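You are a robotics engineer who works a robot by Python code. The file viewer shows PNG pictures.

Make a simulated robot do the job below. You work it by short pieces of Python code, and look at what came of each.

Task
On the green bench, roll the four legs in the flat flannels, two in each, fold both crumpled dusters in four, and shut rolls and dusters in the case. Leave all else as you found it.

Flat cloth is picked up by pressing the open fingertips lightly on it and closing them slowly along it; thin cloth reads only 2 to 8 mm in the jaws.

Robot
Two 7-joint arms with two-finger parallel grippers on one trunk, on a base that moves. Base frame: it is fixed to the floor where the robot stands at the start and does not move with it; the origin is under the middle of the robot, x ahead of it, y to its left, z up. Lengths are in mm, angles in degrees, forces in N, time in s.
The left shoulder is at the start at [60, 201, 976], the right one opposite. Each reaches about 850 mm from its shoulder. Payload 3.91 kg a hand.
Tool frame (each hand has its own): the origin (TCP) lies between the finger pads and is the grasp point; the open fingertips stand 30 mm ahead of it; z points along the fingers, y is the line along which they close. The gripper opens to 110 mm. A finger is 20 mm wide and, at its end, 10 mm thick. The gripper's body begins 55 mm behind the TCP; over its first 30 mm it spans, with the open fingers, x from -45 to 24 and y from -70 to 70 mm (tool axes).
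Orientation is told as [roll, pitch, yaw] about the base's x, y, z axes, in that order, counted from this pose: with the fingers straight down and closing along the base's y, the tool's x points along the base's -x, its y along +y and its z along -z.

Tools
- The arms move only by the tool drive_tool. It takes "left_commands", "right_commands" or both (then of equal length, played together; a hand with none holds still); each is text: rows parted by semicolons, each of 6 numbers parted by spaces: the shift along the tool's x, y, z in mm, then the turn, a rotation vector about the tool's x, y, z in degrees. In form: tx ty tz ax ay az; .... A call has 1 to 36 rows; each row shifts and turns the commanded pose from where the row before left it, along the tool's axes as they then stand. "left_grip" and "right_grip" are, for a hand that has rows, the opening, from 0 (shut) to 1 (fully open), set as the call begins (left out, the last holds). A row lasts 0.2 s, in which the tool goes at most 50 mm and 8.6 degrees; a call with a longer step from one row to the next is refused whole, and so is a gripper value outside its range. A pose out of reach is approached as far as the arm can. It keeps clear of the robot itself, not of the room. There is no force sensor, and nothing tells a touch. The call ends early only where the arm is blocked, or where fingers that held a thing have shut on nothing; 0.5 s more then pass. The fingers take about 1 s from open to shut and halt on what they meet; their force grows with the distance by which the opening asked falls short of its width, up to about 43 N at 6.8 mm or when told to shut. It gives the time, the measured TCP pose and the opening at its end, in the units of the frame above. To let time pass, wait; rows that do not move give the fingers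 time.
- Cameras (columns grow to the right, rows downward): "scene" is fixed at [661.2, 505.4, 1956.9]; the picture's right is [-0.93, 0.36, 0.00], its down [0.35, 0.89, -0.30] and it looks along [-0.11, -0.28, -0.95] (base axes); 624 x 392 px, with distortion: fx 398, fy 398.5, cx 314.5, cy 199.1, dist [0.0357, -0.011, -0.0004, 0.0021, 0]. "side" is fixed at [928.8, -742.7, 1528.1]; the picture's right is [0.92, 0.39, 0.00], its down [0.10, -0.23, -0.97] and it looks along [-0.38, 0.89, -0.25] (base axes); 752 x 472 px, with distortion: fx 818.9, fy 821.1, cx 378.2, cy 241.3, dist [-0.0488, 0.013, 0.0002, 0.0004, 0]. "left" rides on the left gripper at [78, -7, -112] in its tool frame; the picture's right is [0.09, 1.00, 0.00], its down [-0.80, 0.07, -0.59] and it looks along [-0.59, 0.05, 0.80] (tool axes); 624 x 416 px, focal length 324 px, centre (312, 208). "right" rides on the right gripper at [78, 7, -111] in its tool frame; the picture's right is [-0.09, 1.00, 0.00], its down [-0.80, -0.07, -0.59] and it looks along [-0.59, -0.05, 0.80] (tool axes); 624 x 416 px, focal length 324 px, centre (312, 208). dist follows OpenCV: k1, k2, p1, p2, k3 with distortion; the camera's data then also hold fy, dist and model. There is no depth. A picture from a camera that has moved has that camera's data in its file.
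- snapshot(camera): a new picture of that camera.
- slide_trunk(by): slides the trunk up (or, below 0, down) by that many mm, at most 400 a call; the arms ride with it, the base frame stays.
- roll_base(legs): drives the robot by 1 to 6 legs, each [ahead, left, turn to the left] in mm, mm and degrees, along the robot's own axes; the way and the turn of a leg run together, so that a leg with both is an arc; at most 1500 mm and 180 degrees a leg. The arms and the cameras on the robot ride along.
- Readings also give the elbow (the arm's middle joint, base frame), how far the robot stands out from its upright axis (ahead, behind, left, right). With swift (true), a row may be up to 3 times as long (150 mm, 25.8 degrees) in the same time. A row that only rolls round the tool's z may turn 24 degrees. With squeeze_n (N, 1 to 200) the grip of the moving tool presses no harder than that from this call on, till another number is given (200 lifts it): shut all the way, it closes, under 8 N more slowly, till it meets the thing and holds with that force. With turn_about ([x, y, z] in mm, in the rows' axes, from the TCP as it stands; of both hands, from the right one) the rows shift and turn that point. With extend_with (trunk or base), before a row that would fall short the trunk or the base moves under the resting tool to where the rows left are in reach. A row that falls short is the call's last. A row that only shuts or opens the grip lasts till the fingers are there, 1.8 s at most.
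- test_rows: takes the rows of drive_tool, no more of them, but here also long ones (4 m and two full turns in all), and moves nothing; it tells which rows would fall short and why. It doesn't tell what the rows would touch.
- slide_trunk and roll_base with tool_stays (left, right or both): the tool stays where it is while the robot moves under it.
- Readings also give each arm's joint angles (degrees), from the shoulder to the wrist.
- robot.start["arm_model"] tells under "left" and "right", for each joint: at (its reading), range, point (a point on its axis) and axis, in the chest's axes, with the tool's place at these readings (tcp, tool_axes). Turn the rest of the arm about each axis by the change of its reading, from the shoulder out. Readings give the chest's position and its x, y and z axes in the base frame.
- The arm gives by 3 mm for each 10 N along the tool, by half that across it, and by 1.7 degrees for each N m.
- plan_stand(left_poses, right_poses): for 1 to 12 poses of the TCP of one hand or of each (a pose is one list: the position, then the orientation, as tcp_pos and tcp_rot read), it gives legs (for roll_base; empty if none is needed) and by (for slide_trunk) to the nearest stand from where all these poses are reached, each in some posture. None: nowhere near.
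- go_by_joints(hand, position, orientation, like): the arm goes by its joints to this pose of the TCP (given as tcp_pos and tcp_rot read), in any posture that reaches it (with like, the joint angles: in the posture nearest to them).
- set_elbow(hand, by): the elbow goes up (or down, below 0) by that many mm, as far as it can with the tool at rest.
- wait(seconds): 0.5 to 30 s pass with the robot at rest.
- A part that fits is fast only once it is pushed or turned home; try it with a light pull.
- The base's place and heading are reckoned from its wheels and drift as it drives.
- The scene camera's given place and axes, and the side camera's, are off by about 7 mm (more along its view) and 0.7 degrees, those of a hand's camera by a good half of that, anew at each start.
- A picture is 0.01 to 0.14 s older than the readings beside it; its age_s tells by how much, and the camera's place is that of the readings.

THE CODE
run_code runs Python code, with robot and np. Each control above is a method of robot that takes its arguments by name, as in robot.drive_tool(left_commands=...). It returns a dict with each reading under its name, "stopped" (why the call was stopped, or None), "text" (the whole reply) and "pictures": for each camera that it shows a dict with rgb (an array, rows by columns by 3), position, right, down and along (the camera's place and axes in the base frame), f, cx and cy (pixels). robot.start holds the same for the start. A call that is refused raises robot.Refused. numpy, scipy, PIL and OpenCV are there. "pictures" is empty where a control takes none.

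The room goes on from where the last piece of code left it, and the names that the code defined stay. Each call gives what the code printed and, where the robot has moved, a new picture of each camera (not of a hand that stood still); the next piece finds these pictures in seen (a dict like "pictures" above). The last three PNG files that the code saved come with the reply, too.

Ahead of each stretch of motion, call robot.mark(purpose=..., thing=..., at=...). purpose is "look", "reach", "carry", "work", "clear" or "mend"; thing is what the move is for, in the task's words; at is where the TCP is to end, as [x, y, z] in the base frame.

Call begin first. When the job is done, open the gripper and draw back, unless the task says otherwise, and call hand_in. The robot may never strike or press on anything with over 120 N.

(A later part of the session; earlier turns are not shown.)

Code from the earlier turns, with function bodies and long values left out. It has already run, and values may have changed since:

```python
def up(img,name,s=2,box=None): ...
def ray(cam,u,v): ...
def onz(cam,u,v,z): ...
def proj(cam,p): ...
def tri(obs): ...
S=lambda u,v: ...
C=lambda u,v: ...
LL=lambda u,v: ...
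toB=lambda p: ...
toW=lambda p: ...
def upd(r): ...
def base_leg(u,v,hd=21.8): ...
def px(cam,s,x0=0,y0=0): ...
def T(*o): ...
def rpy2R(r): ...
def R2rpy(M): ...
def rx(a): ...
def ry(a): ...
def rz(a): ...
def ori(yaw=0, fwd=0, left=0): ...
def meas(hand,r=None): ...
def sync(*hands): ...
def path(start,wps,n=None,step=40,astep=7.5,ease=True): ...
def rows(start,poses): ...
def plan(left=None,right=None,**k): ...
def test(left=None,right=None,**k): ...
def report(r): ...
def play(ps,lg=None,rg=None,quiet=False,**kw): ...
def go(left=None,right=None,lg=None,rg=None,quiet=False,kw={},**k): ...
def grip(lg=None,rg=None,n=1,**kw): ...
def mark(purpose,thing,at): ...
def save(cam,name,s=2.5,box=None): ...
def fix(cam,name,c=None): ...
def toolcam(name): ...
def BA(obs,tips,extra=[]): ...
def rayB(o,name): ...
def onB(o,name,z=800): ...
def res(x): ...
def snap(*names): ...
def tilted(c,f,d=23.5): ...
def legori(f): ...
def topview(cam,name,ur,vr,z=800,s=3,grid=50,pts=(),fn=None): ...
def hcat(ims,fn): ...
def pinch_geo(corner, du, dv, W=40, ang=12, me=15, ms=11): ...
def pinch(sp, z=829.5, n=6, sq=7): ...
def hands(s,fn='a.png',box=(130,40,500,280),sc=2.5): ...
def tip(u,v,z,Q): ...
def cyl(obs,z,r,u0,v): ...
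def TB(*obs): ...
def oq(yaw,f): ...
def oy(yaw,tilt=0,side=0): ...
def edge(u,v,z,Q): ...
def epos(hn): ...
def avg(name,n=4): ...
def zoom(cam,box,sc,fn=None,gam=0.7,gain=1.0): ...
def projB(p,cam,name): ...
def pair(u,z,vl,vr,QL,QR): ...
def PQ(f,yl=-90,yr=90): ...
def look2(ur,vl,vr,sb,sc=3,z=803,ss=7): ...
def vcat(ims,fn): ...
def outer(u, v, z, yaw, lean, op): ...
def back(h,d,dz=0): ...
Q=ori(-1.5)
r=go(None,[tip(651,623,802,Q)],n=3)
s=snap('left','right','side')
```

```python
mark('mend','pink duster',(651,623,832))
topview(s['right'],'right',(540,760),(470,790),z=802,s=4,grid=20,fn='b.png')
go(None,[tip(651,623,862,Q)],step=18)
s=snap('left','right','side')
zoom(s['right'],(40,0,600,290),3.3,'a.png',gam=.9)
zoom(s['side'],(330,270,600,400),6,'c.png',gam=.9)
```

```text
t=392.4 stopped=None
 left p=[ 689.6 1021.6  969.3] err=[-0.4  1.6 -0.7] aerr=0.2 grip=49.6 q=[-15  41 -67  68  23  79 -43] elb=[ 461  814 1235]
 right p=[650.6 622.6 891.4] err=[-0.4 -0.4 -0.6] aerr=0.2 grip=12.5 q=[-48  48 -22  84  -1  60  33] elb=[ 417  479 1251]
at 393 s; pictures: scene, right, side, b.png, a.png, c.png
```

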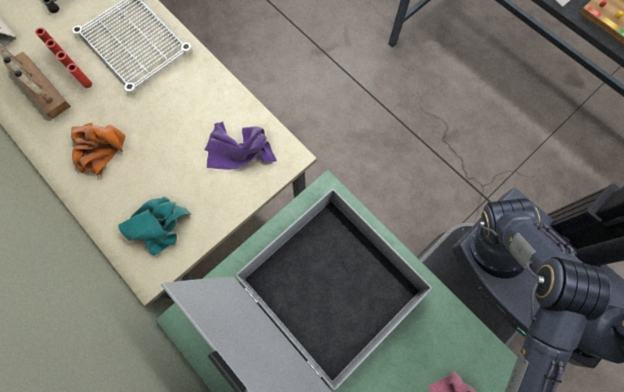

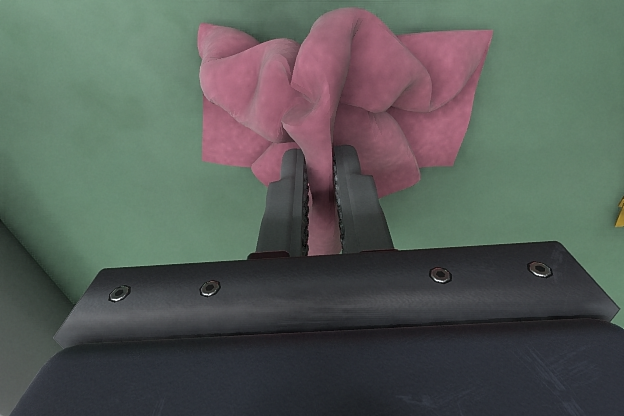

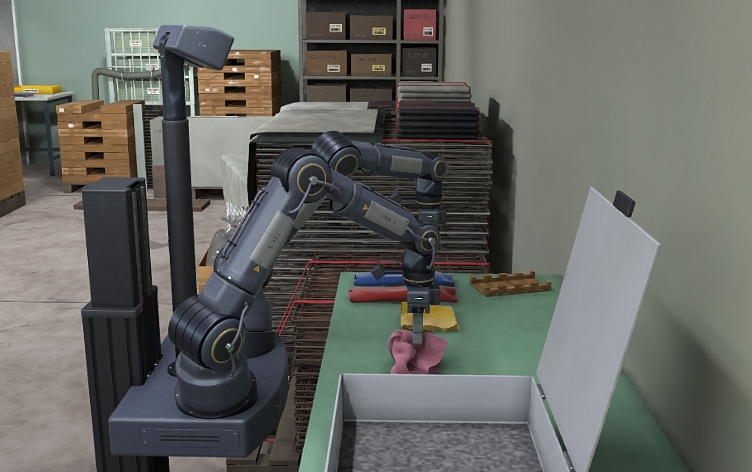

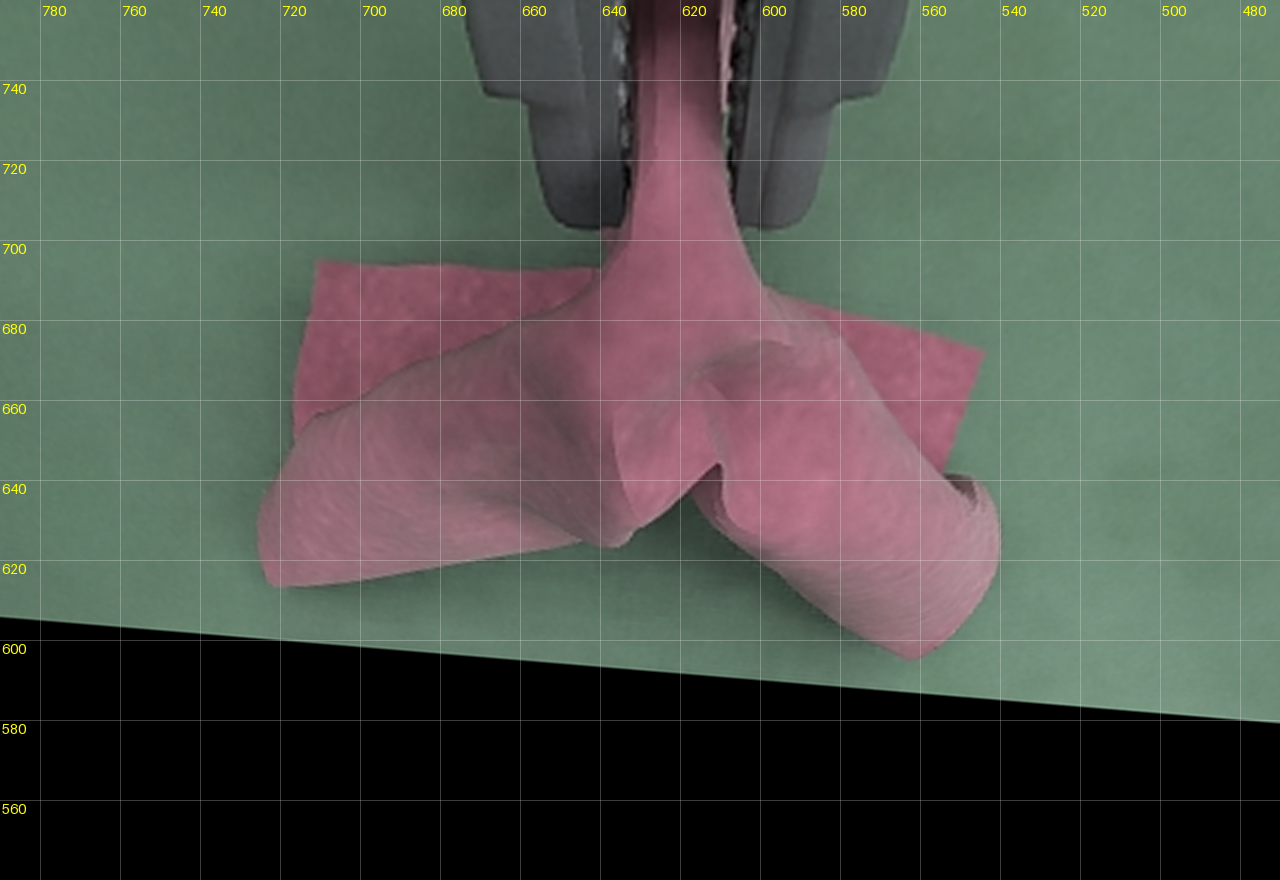

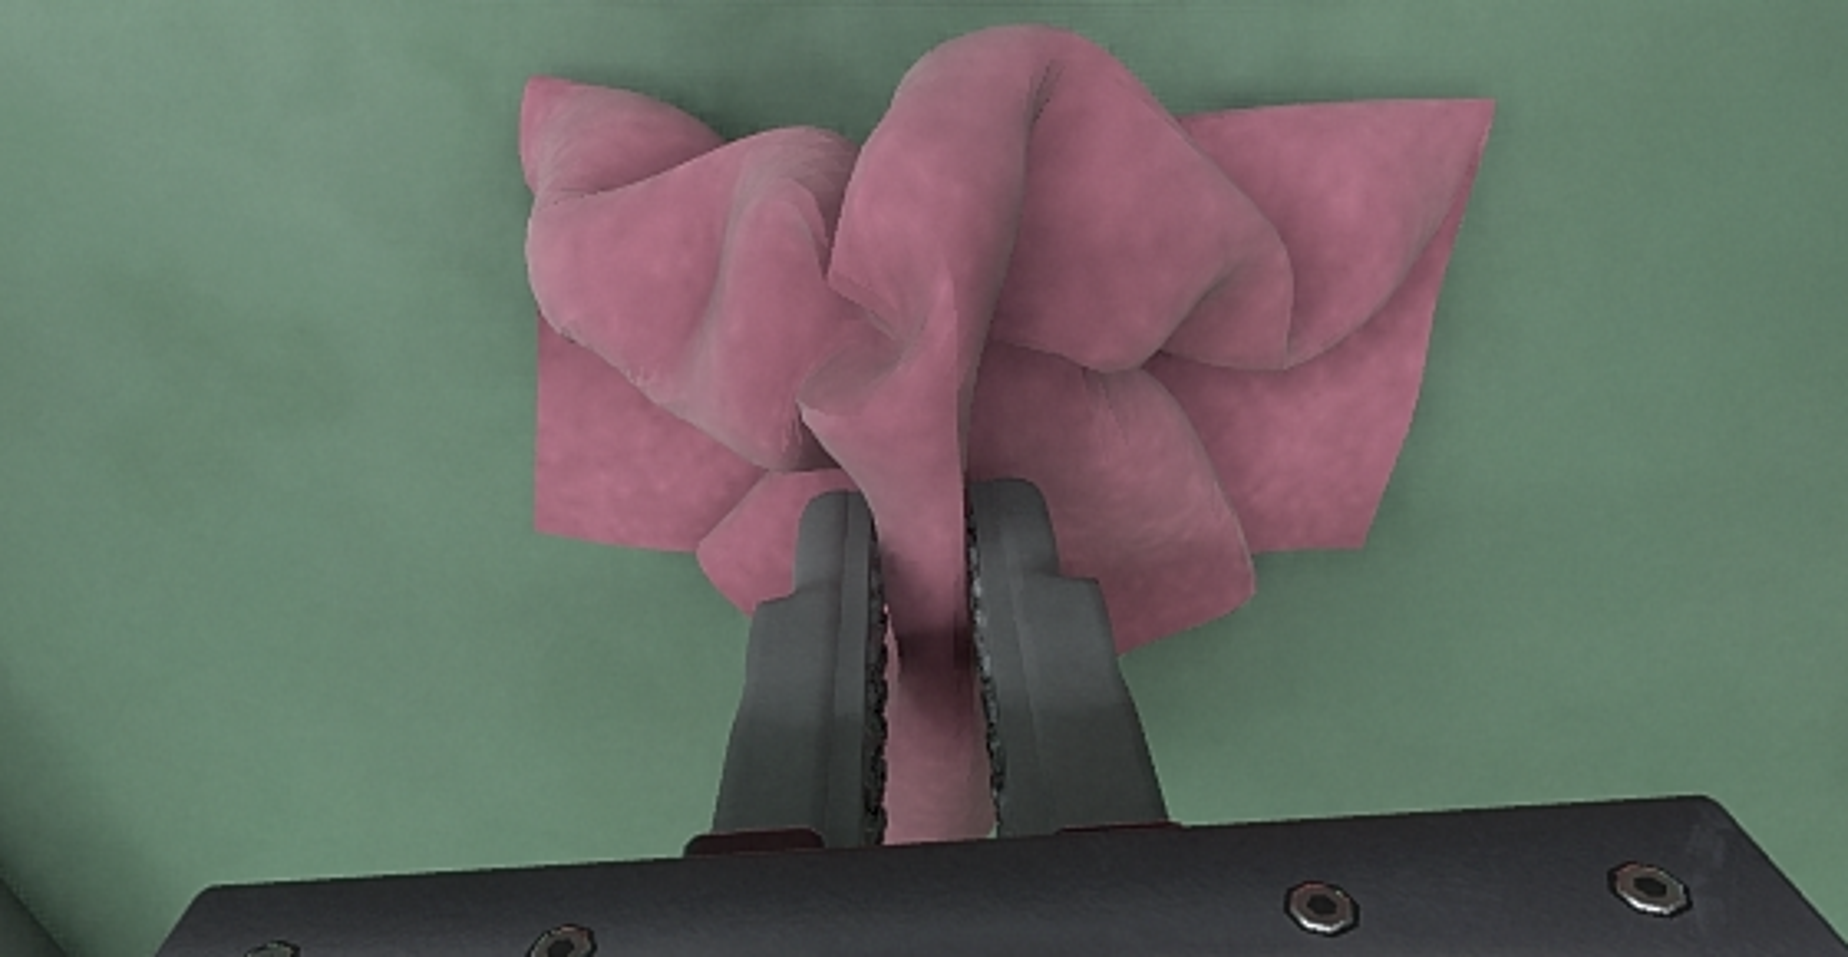

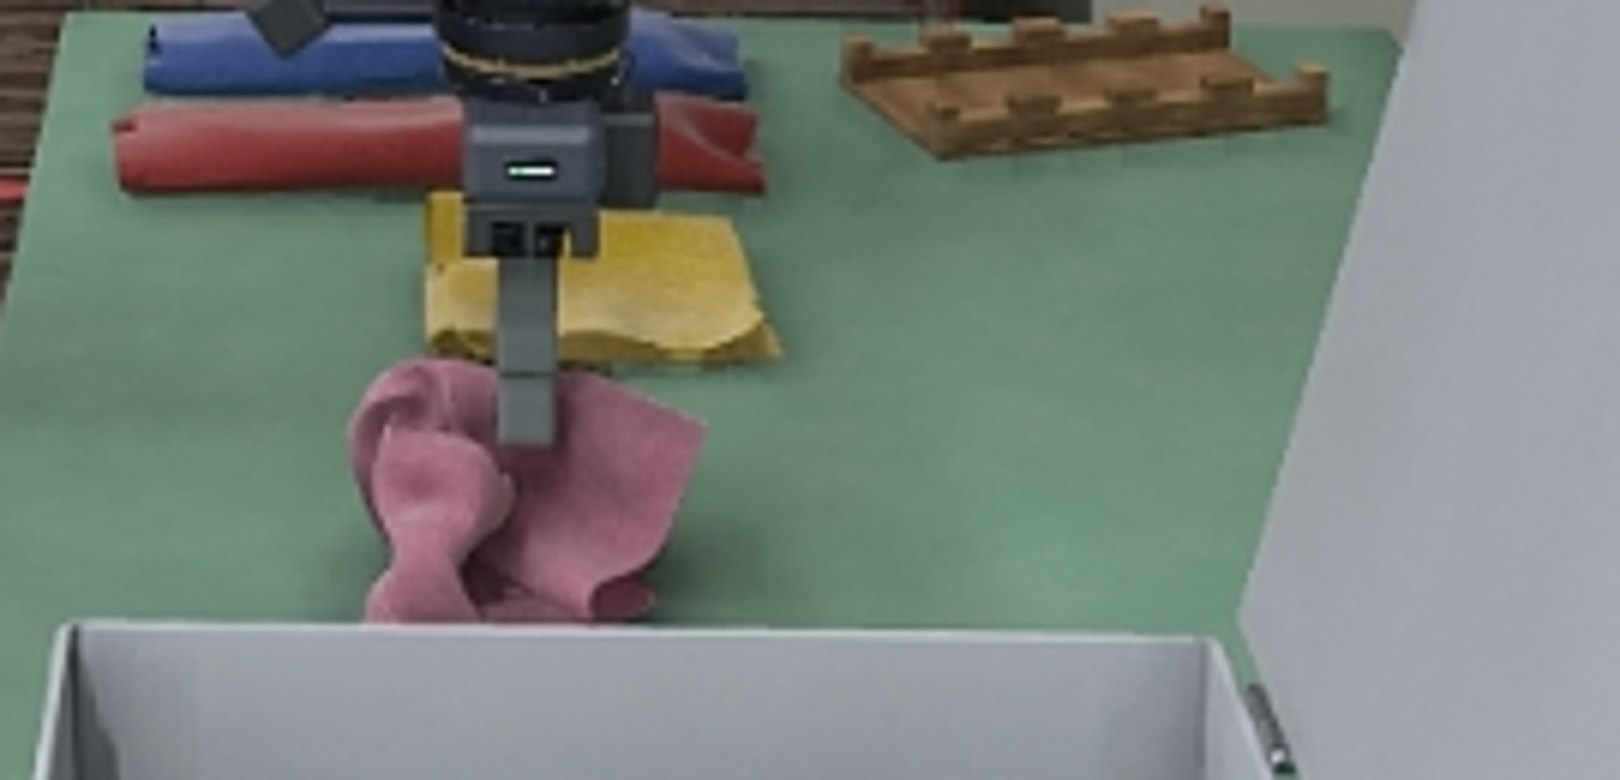

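```python
mark('mend','pink duster',(535,632,905))
L=[tip(690,920,925,ori(-40)),tip(680,790,890,ori(-90))]
R=[tip(615,626,898,ori(0,5)),tip(570,630,895,ori(0,10)),tip(535,632,876,ori(0,15))]
print(test(L,R,step=22)[:300])
go(L,R,lg=44,step=22)
s=snap('left','right','side')
a=topview(s['right'],'right',(460,760),(480,790),z=802,s=3,grid=20)
b=topview(s['left'],'left',(460,760),(480,790),z=802,s=3,grid=20)
hcat([b,a],'a.png')
zoom(s['side'],(300,270,570,400),6,'c.png',gam=.9)
```

```text
every row is in reach
t=395.7 stopped=None
 left p=[679.9 791.3 920.2] err=[-0.1  1.3  0.2] aerr=0.2 grip=43.8 q=[-37  36 -46  91   6  61 -96] elb=[ 405  764 1275]
 right p=[527.4 631.7 905.5] err=[ 0.2 -0.3  0.5] aerr=0.2 grip=12.5 q=[-74  35 -29 112 -12  42  56] elb=[ 301  459 1300]
at 396 s; pictures: scene, right, left, side, a.png, c.png
```

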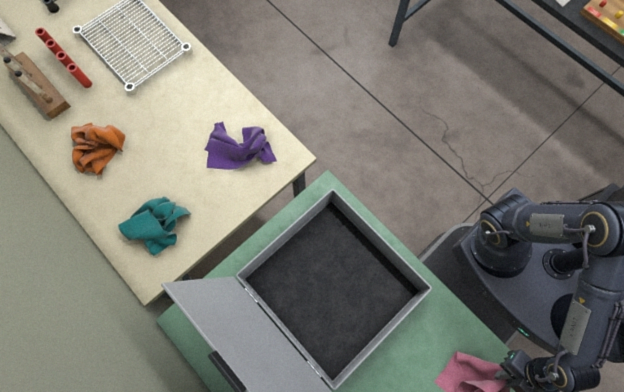

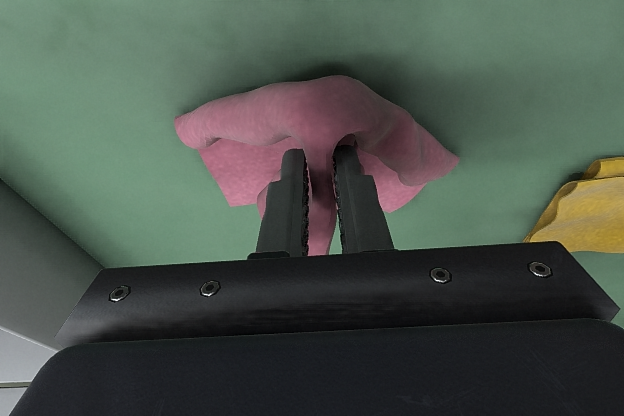

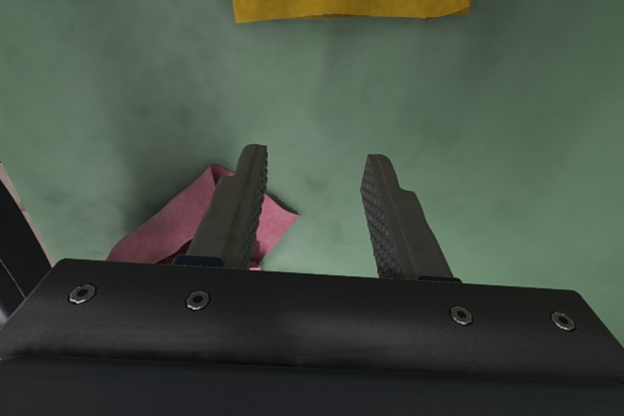

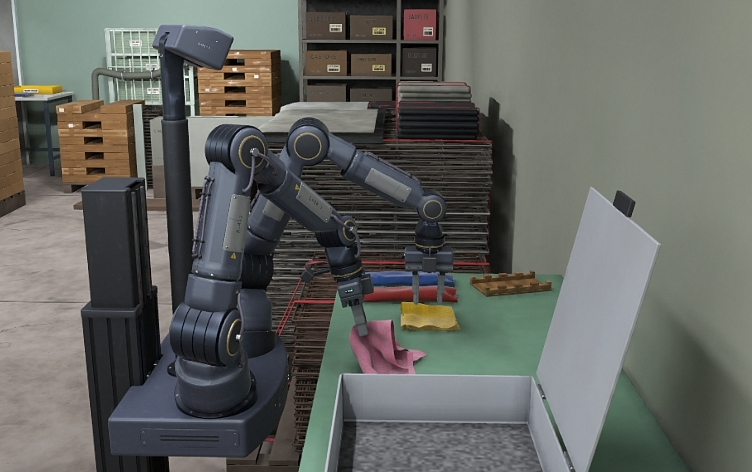

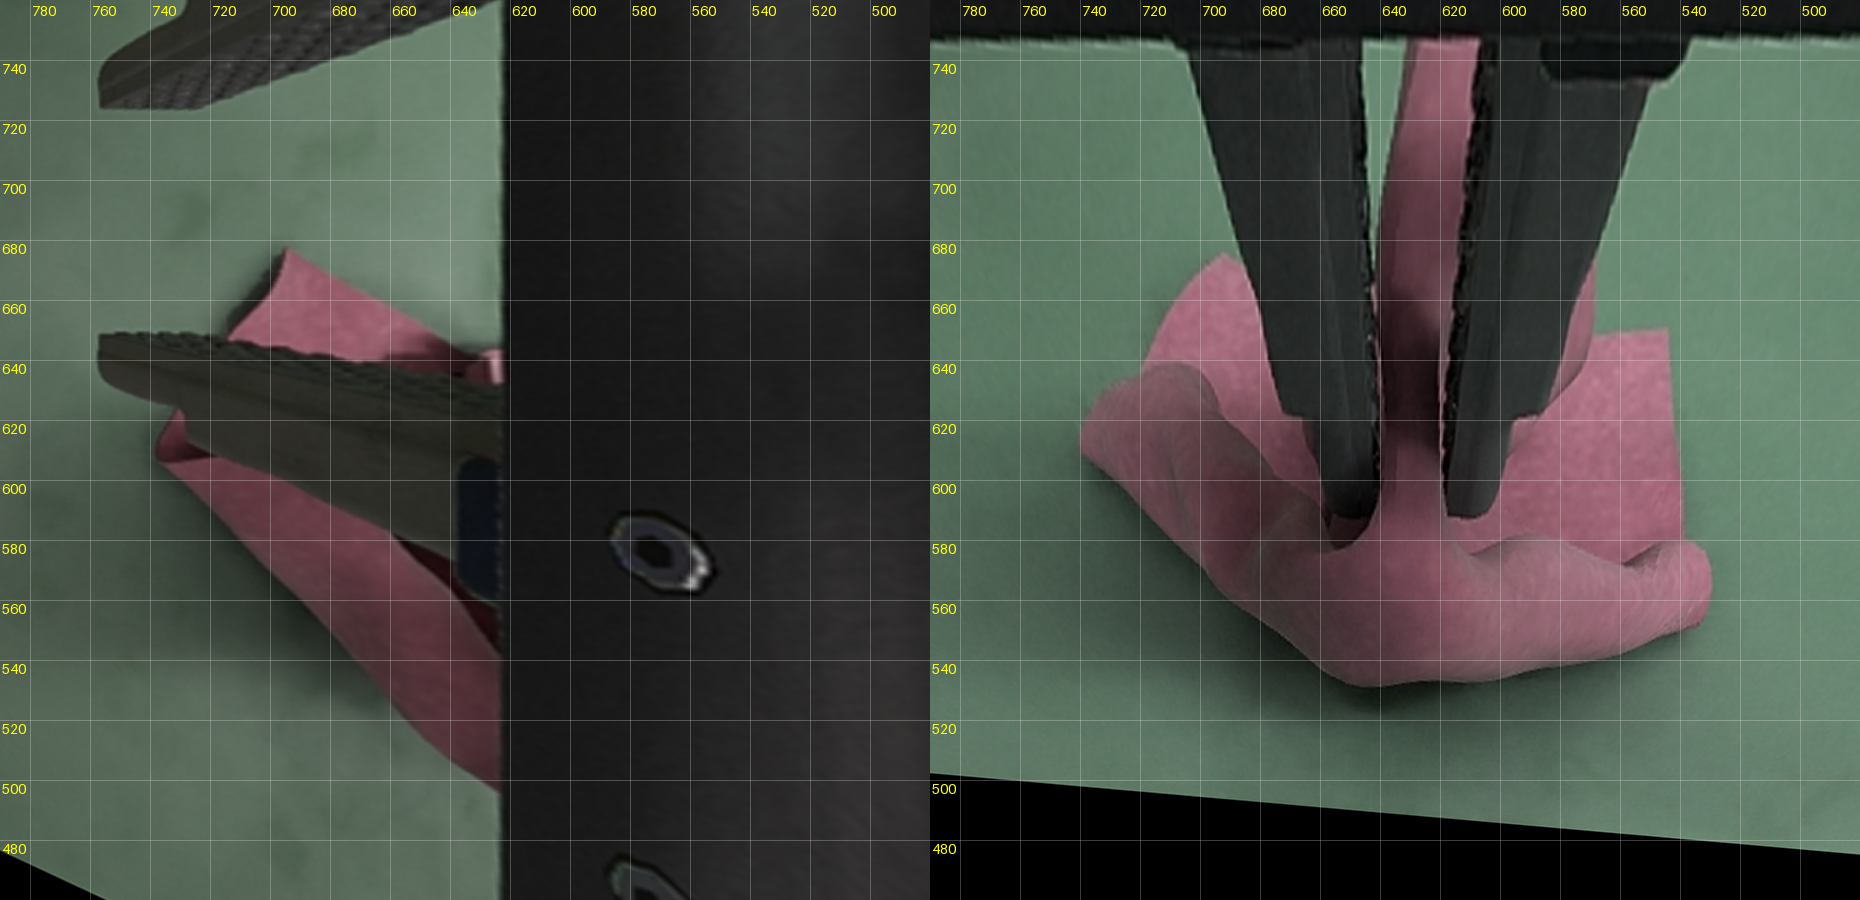

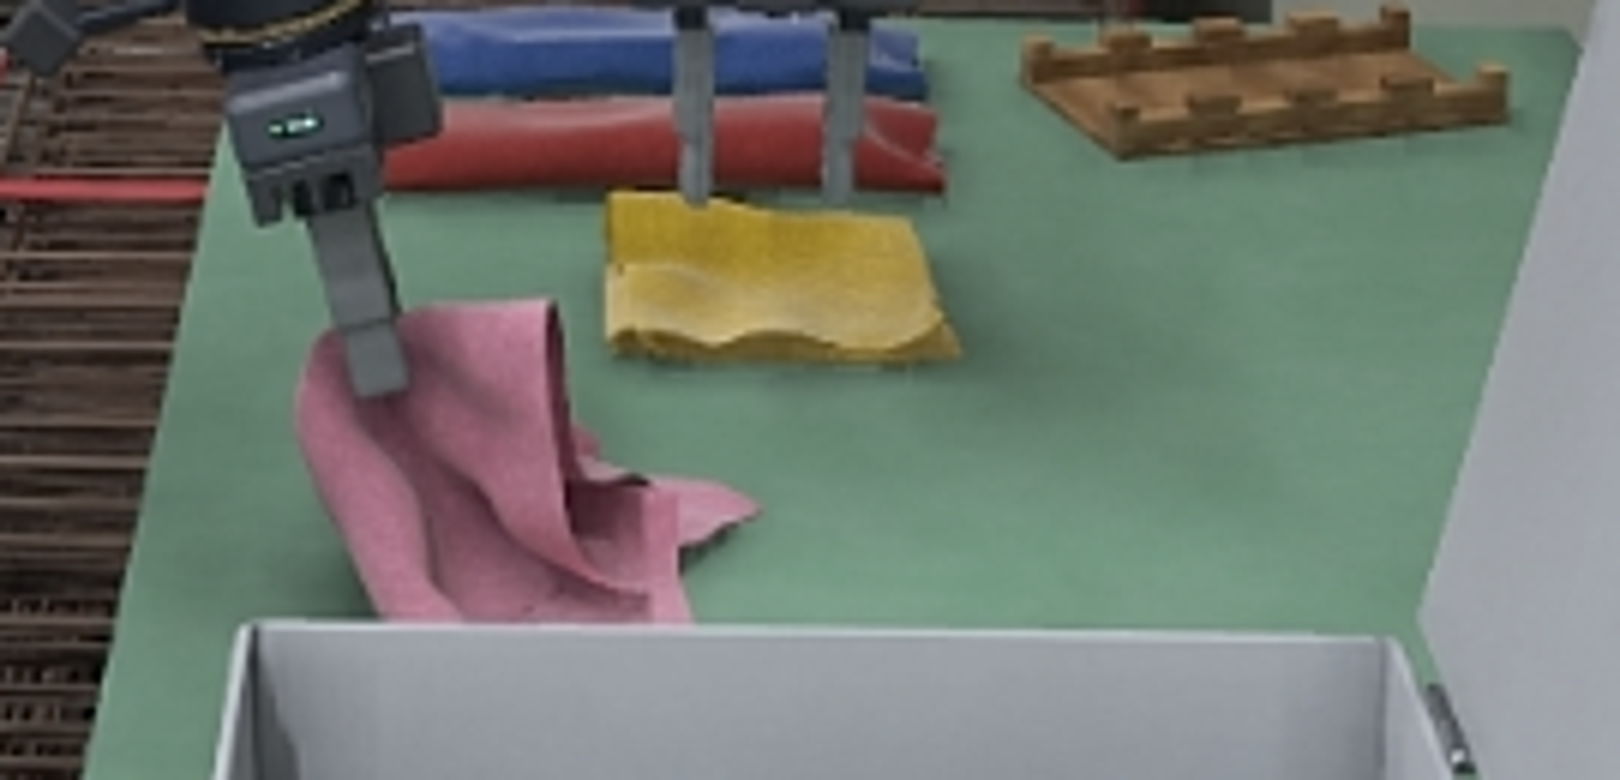

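```python
mark('mend','pink duster',(652,698,831))
QL=oy(-125)
L=[tip(665,740,868,oy(-108)),tip(652,698,835,QL)]
print(test(L,None,step=25)[:300])
go(L,None,lg=34,step=25)
s=snap('left','right','side')
a=topview(s['right'],'right',(560,720),(620,780),z=802,s=6,grid=20)
b=topview(s['left'],'left',(560,720),(620,780),z=802,s=6,grid=20,pts=[(652,698)])
hcat([b,a],'a.png')
zoom(s['side'],(330,300,480,390),10,'c.png',gam=.9)
```

```text
every row is in reach
t=397.5 stopped=None
 left p=[652.2 698.9 864.4] err=[ 0.2  0.9 -0.6] aerr=0.1 grip=35.5 q=[ -40   40  -34   99    2   51 -115] elb=[ 413  739 1268]
 right p=[527.6 631.4 905.6] err=[ 0.4 -0.6  0.6] aerr=0.3 grip=12.5 q=[-74  35 -29 112 -12  42  56] elb=[ 301  459 1300]
at 398 s; pictures: scene, left, side, a.png, c.png
```

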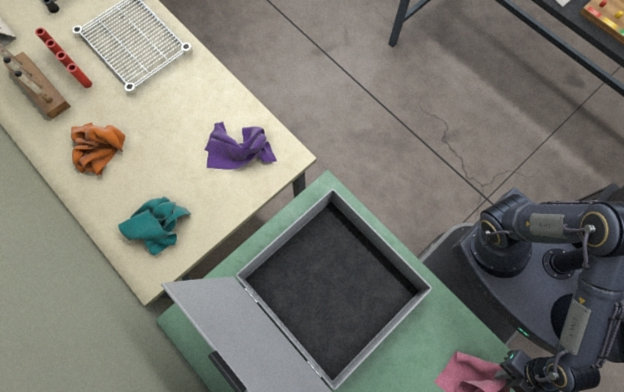

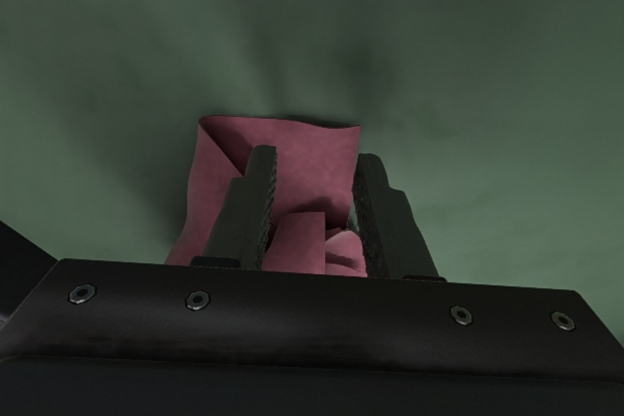

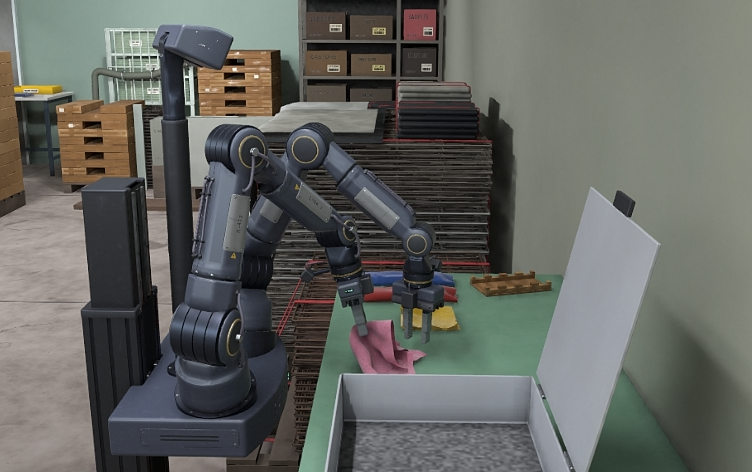

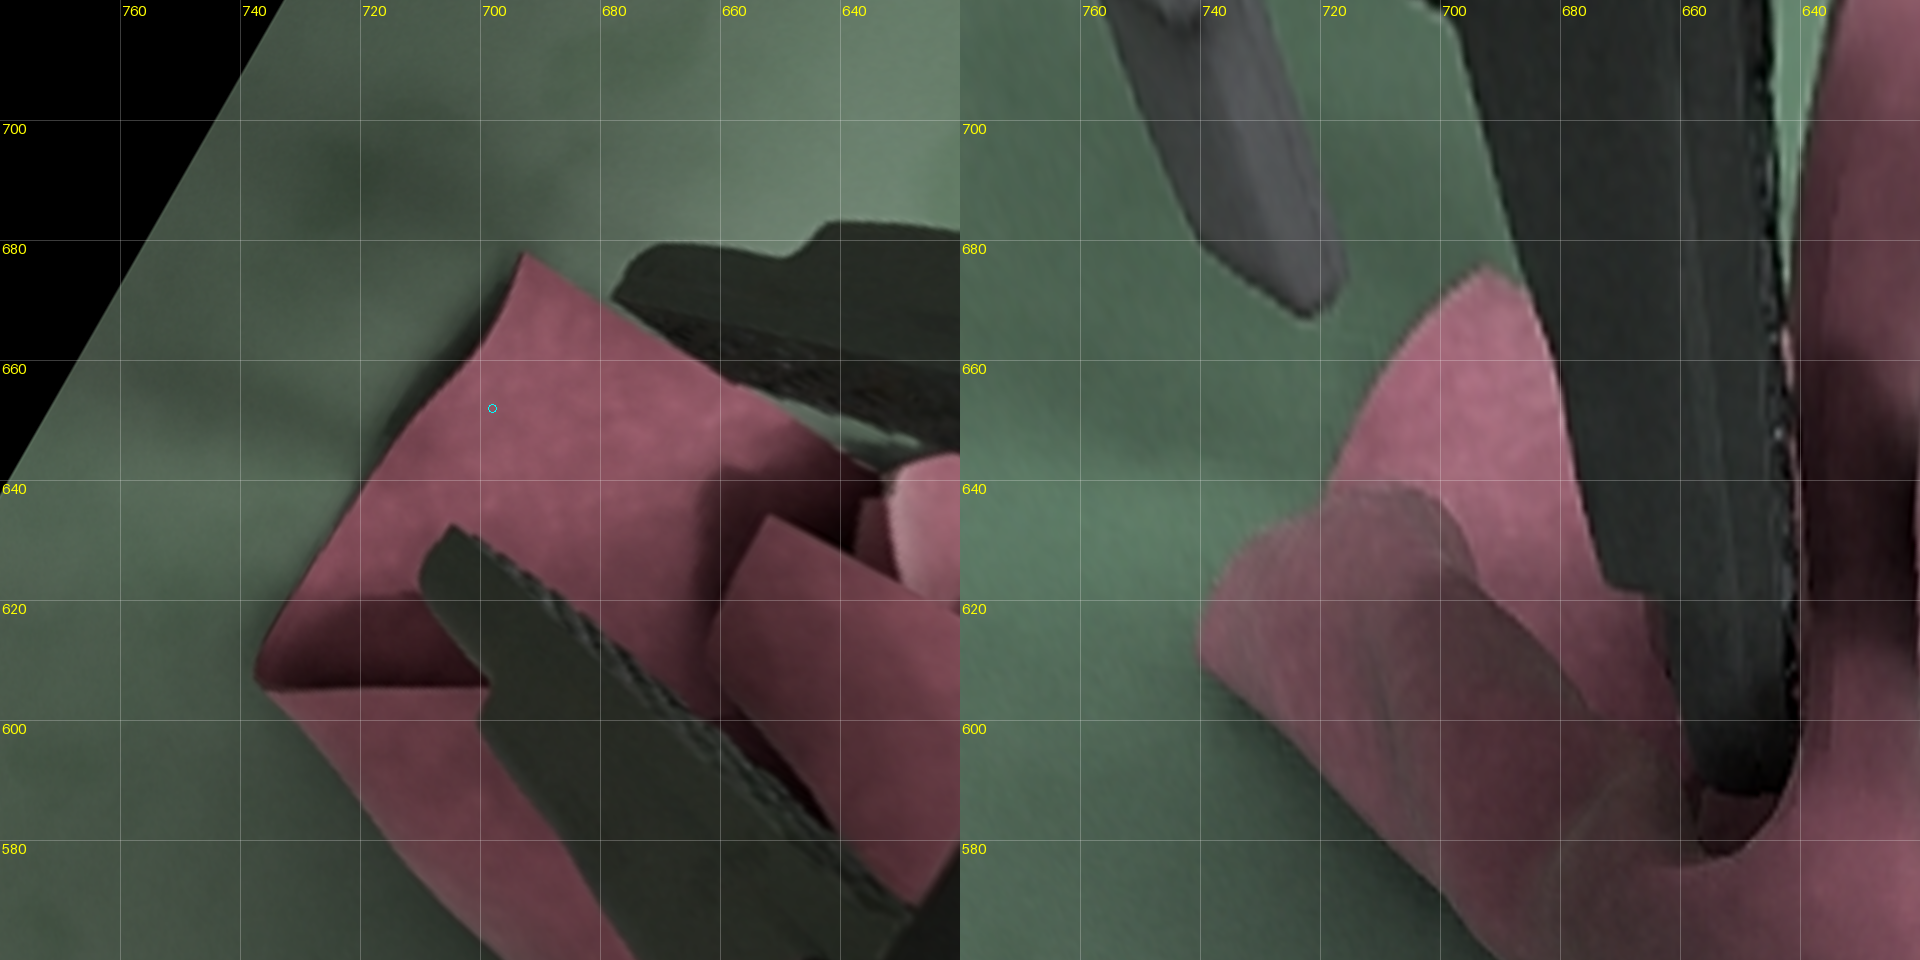

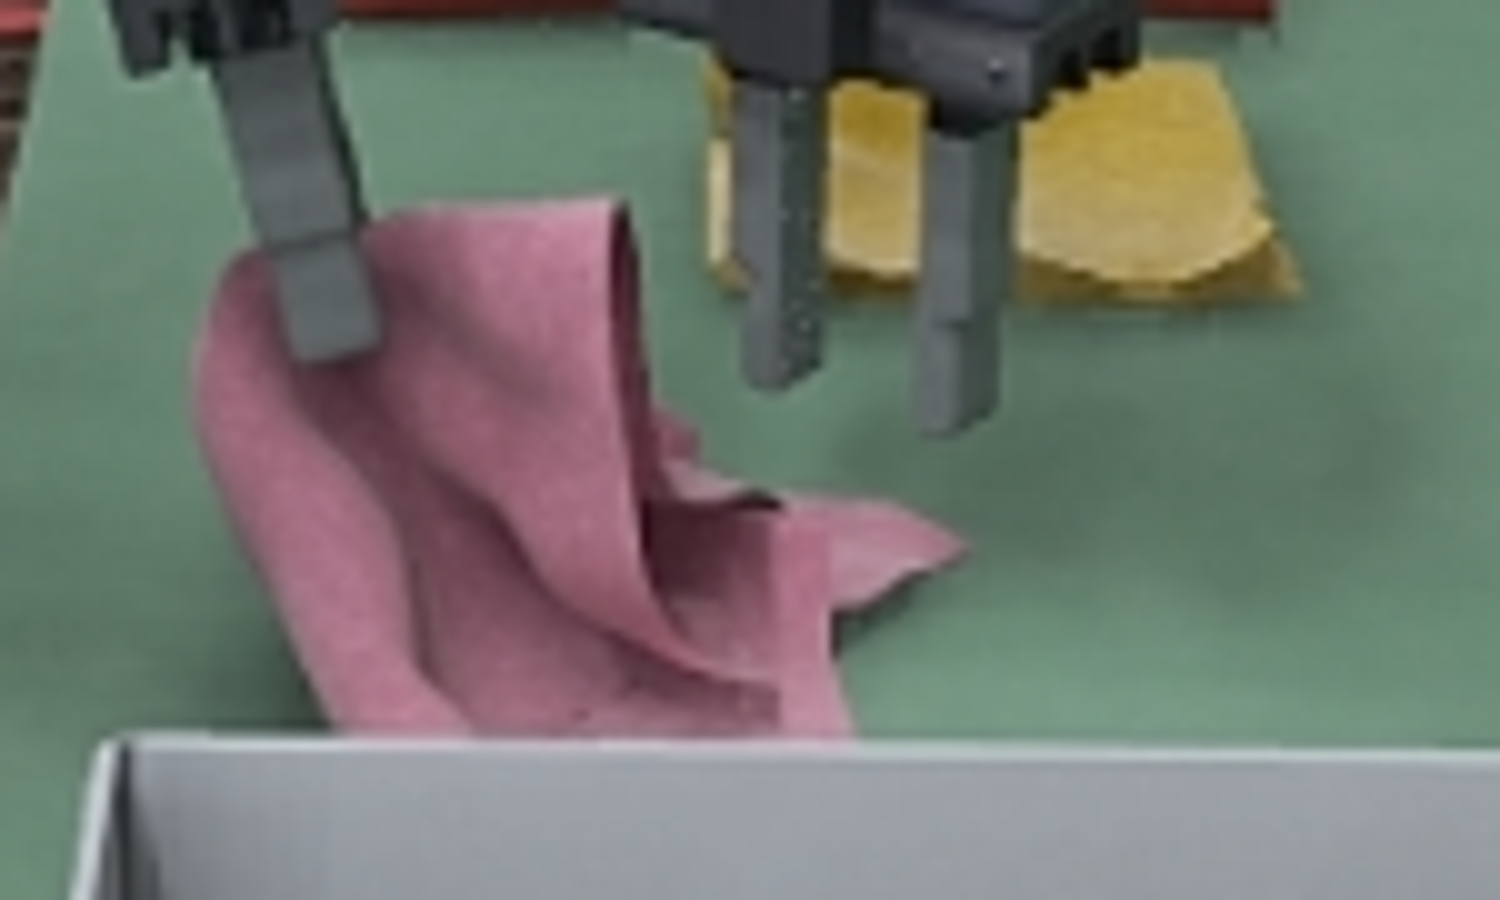

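```python
go([tip(653,699,812,QL)],None,n=1,quiet=True)
go([tip(653,699,800.4,QL)],None,n=3,quiet=True)
r=grip(0,None,n=1,squeeze_n=15)
s=snap('left','right','side')
zoom(s['left'],(140,40,500,290),4,'a.png',gam=.8)
zoom(s['side'],(330,300,480,390),10,'c.png',gam=.9)
```

```text
t=404.6 stopped=None
 left p=[653.3 699.4 831.9] err=[0.3 0.4 1.5] aerr=0.3 grip=0.0 q=[ -37   43  -32  100    2   45 -116] elb=[ 431  736 1256]
 right p=[527.6 631.4 905.7] err=[ 0.4 -0.6  0.7] aerr=0.3 grip=12.5 q=[-74  35 -29 112 -12  42  56] elb=[ 301  460 1300]
at 405 s; pictures: scene, left, side, a.png, c.png
```

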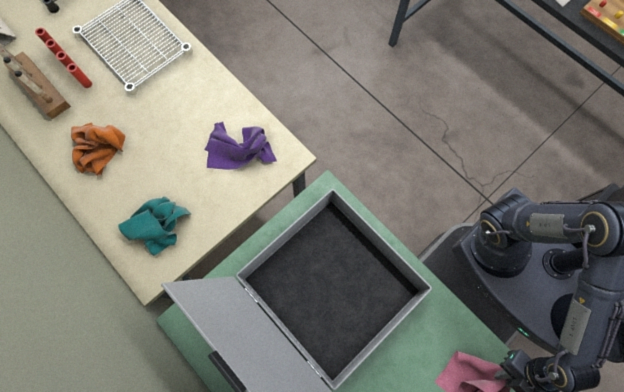

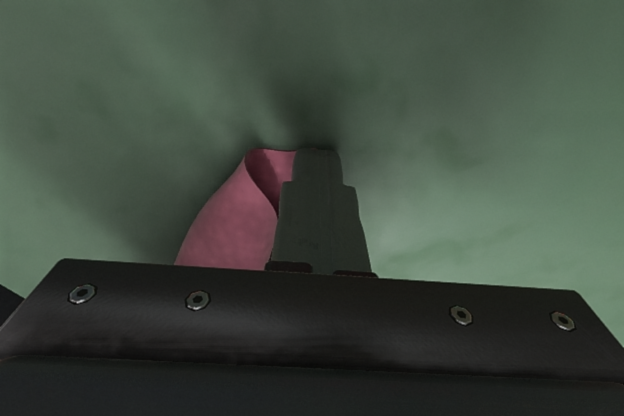

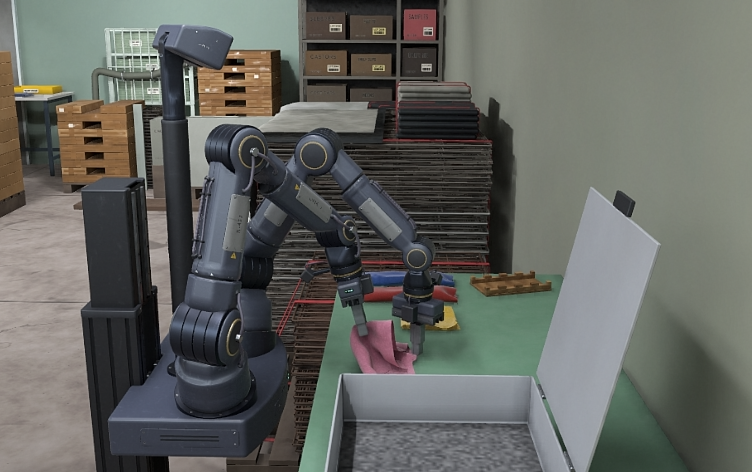

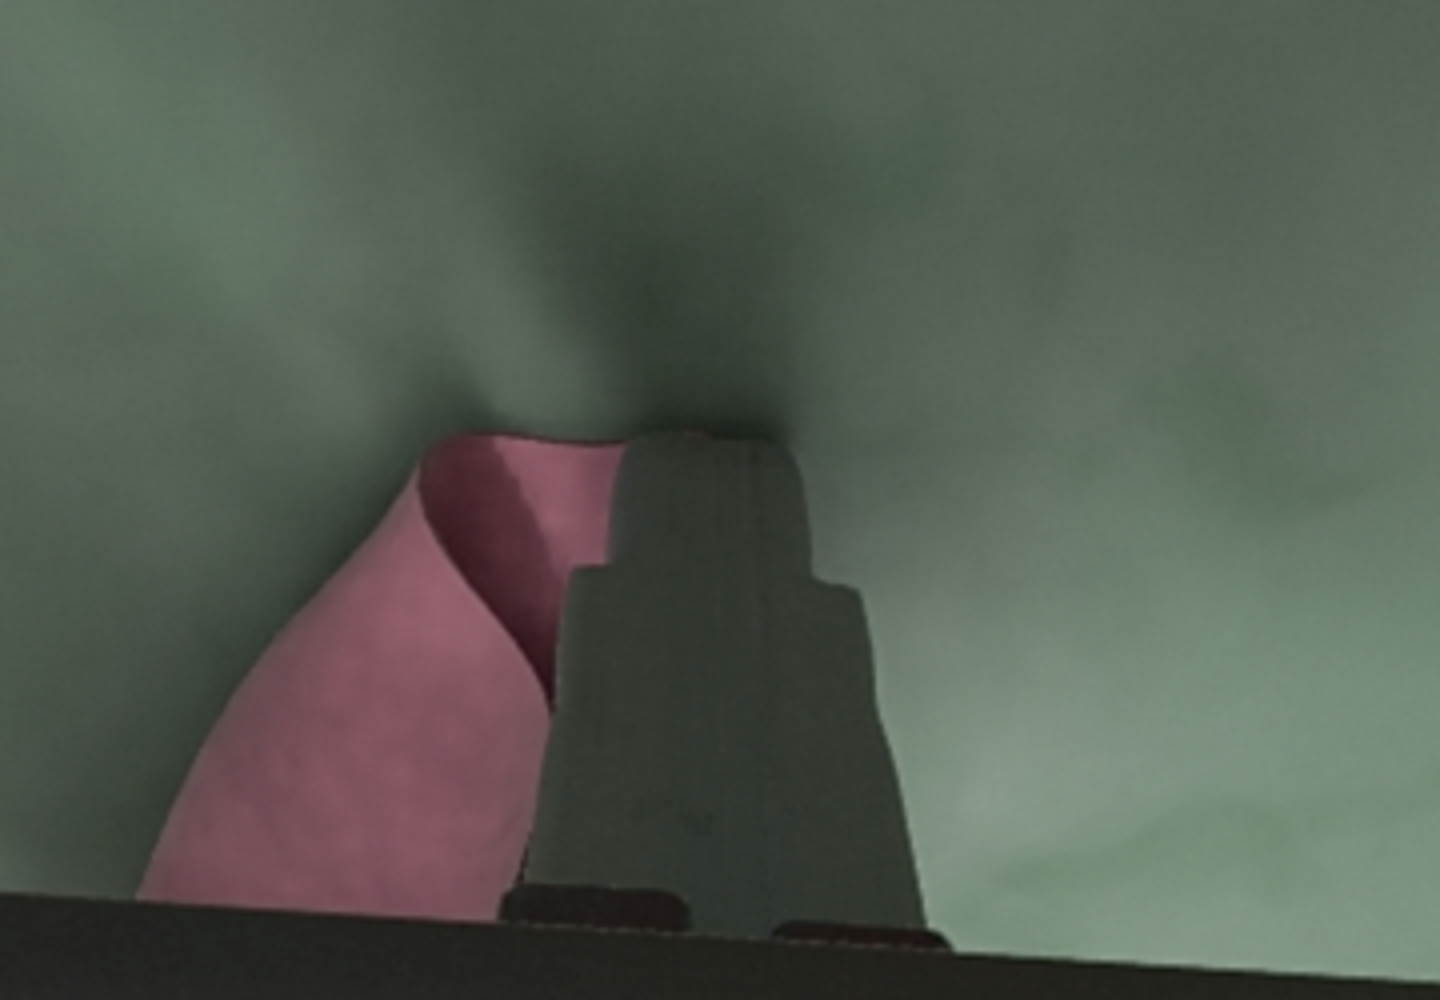

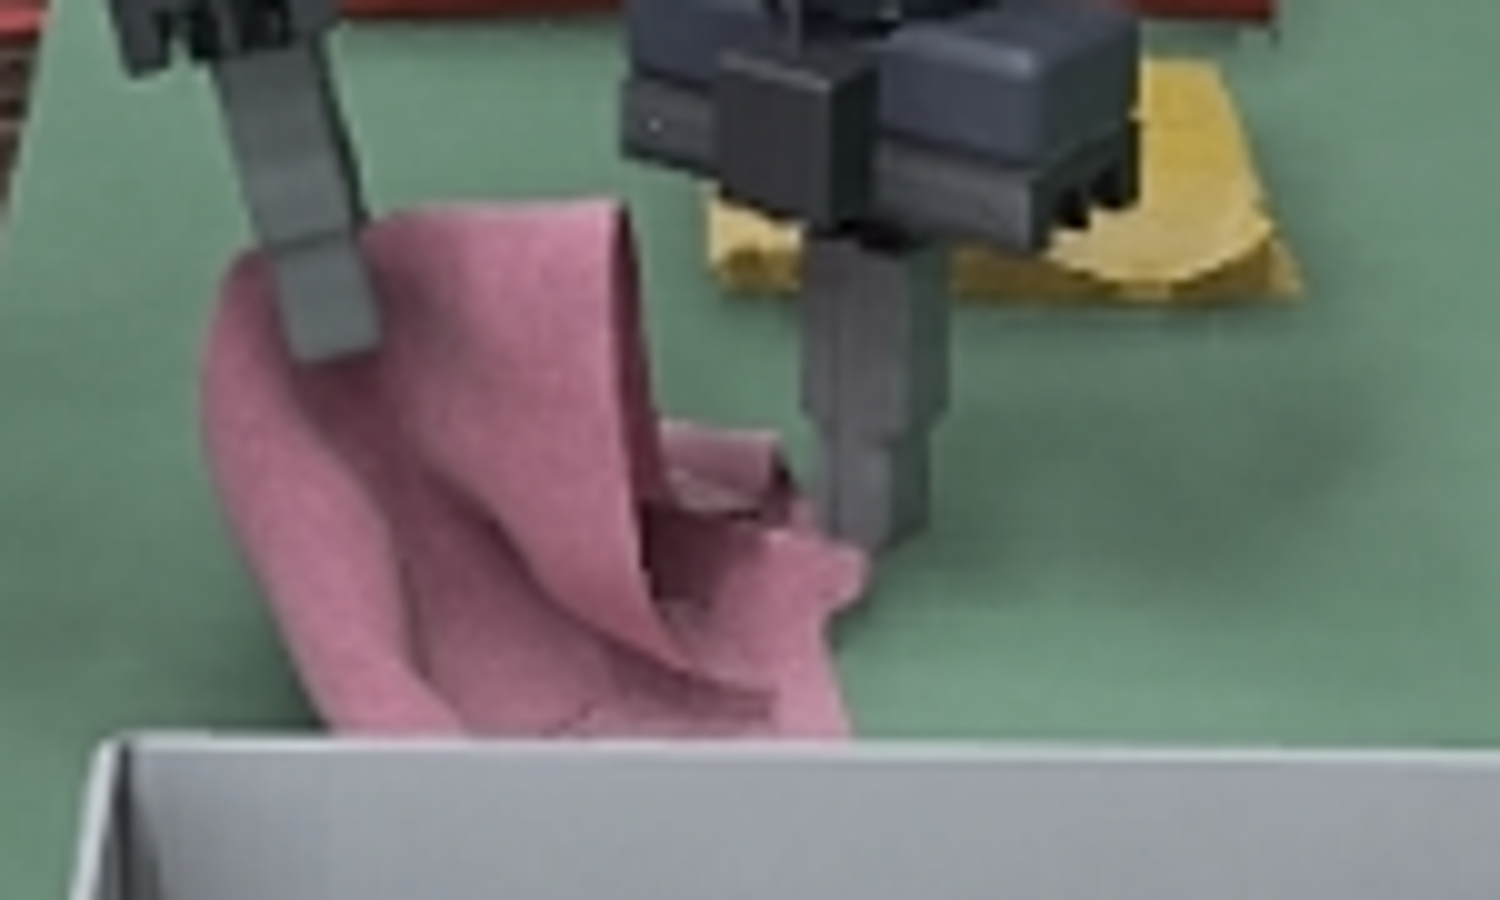

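```python
go([tip(655,700,815,QL)],None,n=2)
s=snap('left','right','side')
zoom(s['left'],(140,40,500,290),4,'a.png',gam=.8)
zoom(s['side'],(330,300,480,390),10,'c.png',gam=.9)
topview(s['right'],'right',(560,720),(620,780),z=802,s=6,grid=20,fn='b.png')
```

```text
t=405.5 stopped=None
 left p=[655.  701.  844.5] err=[-0.   1.  -0.5] aerr=0.3 grip=0.0 q=[ -38   42  -33  100    2   48 -116] elb=[ 426  740 1260]
 right p=[527.7 631.5 905.8] err=[ 0.4 -0.5  0.8] aerr=0.3 grip=12.5 q=[-74  35 -29 112 -12  42  56] elb=[ 301  459 1300]
at 405 s; pictures: scene, left, side, a.png, c.png, b.png
```

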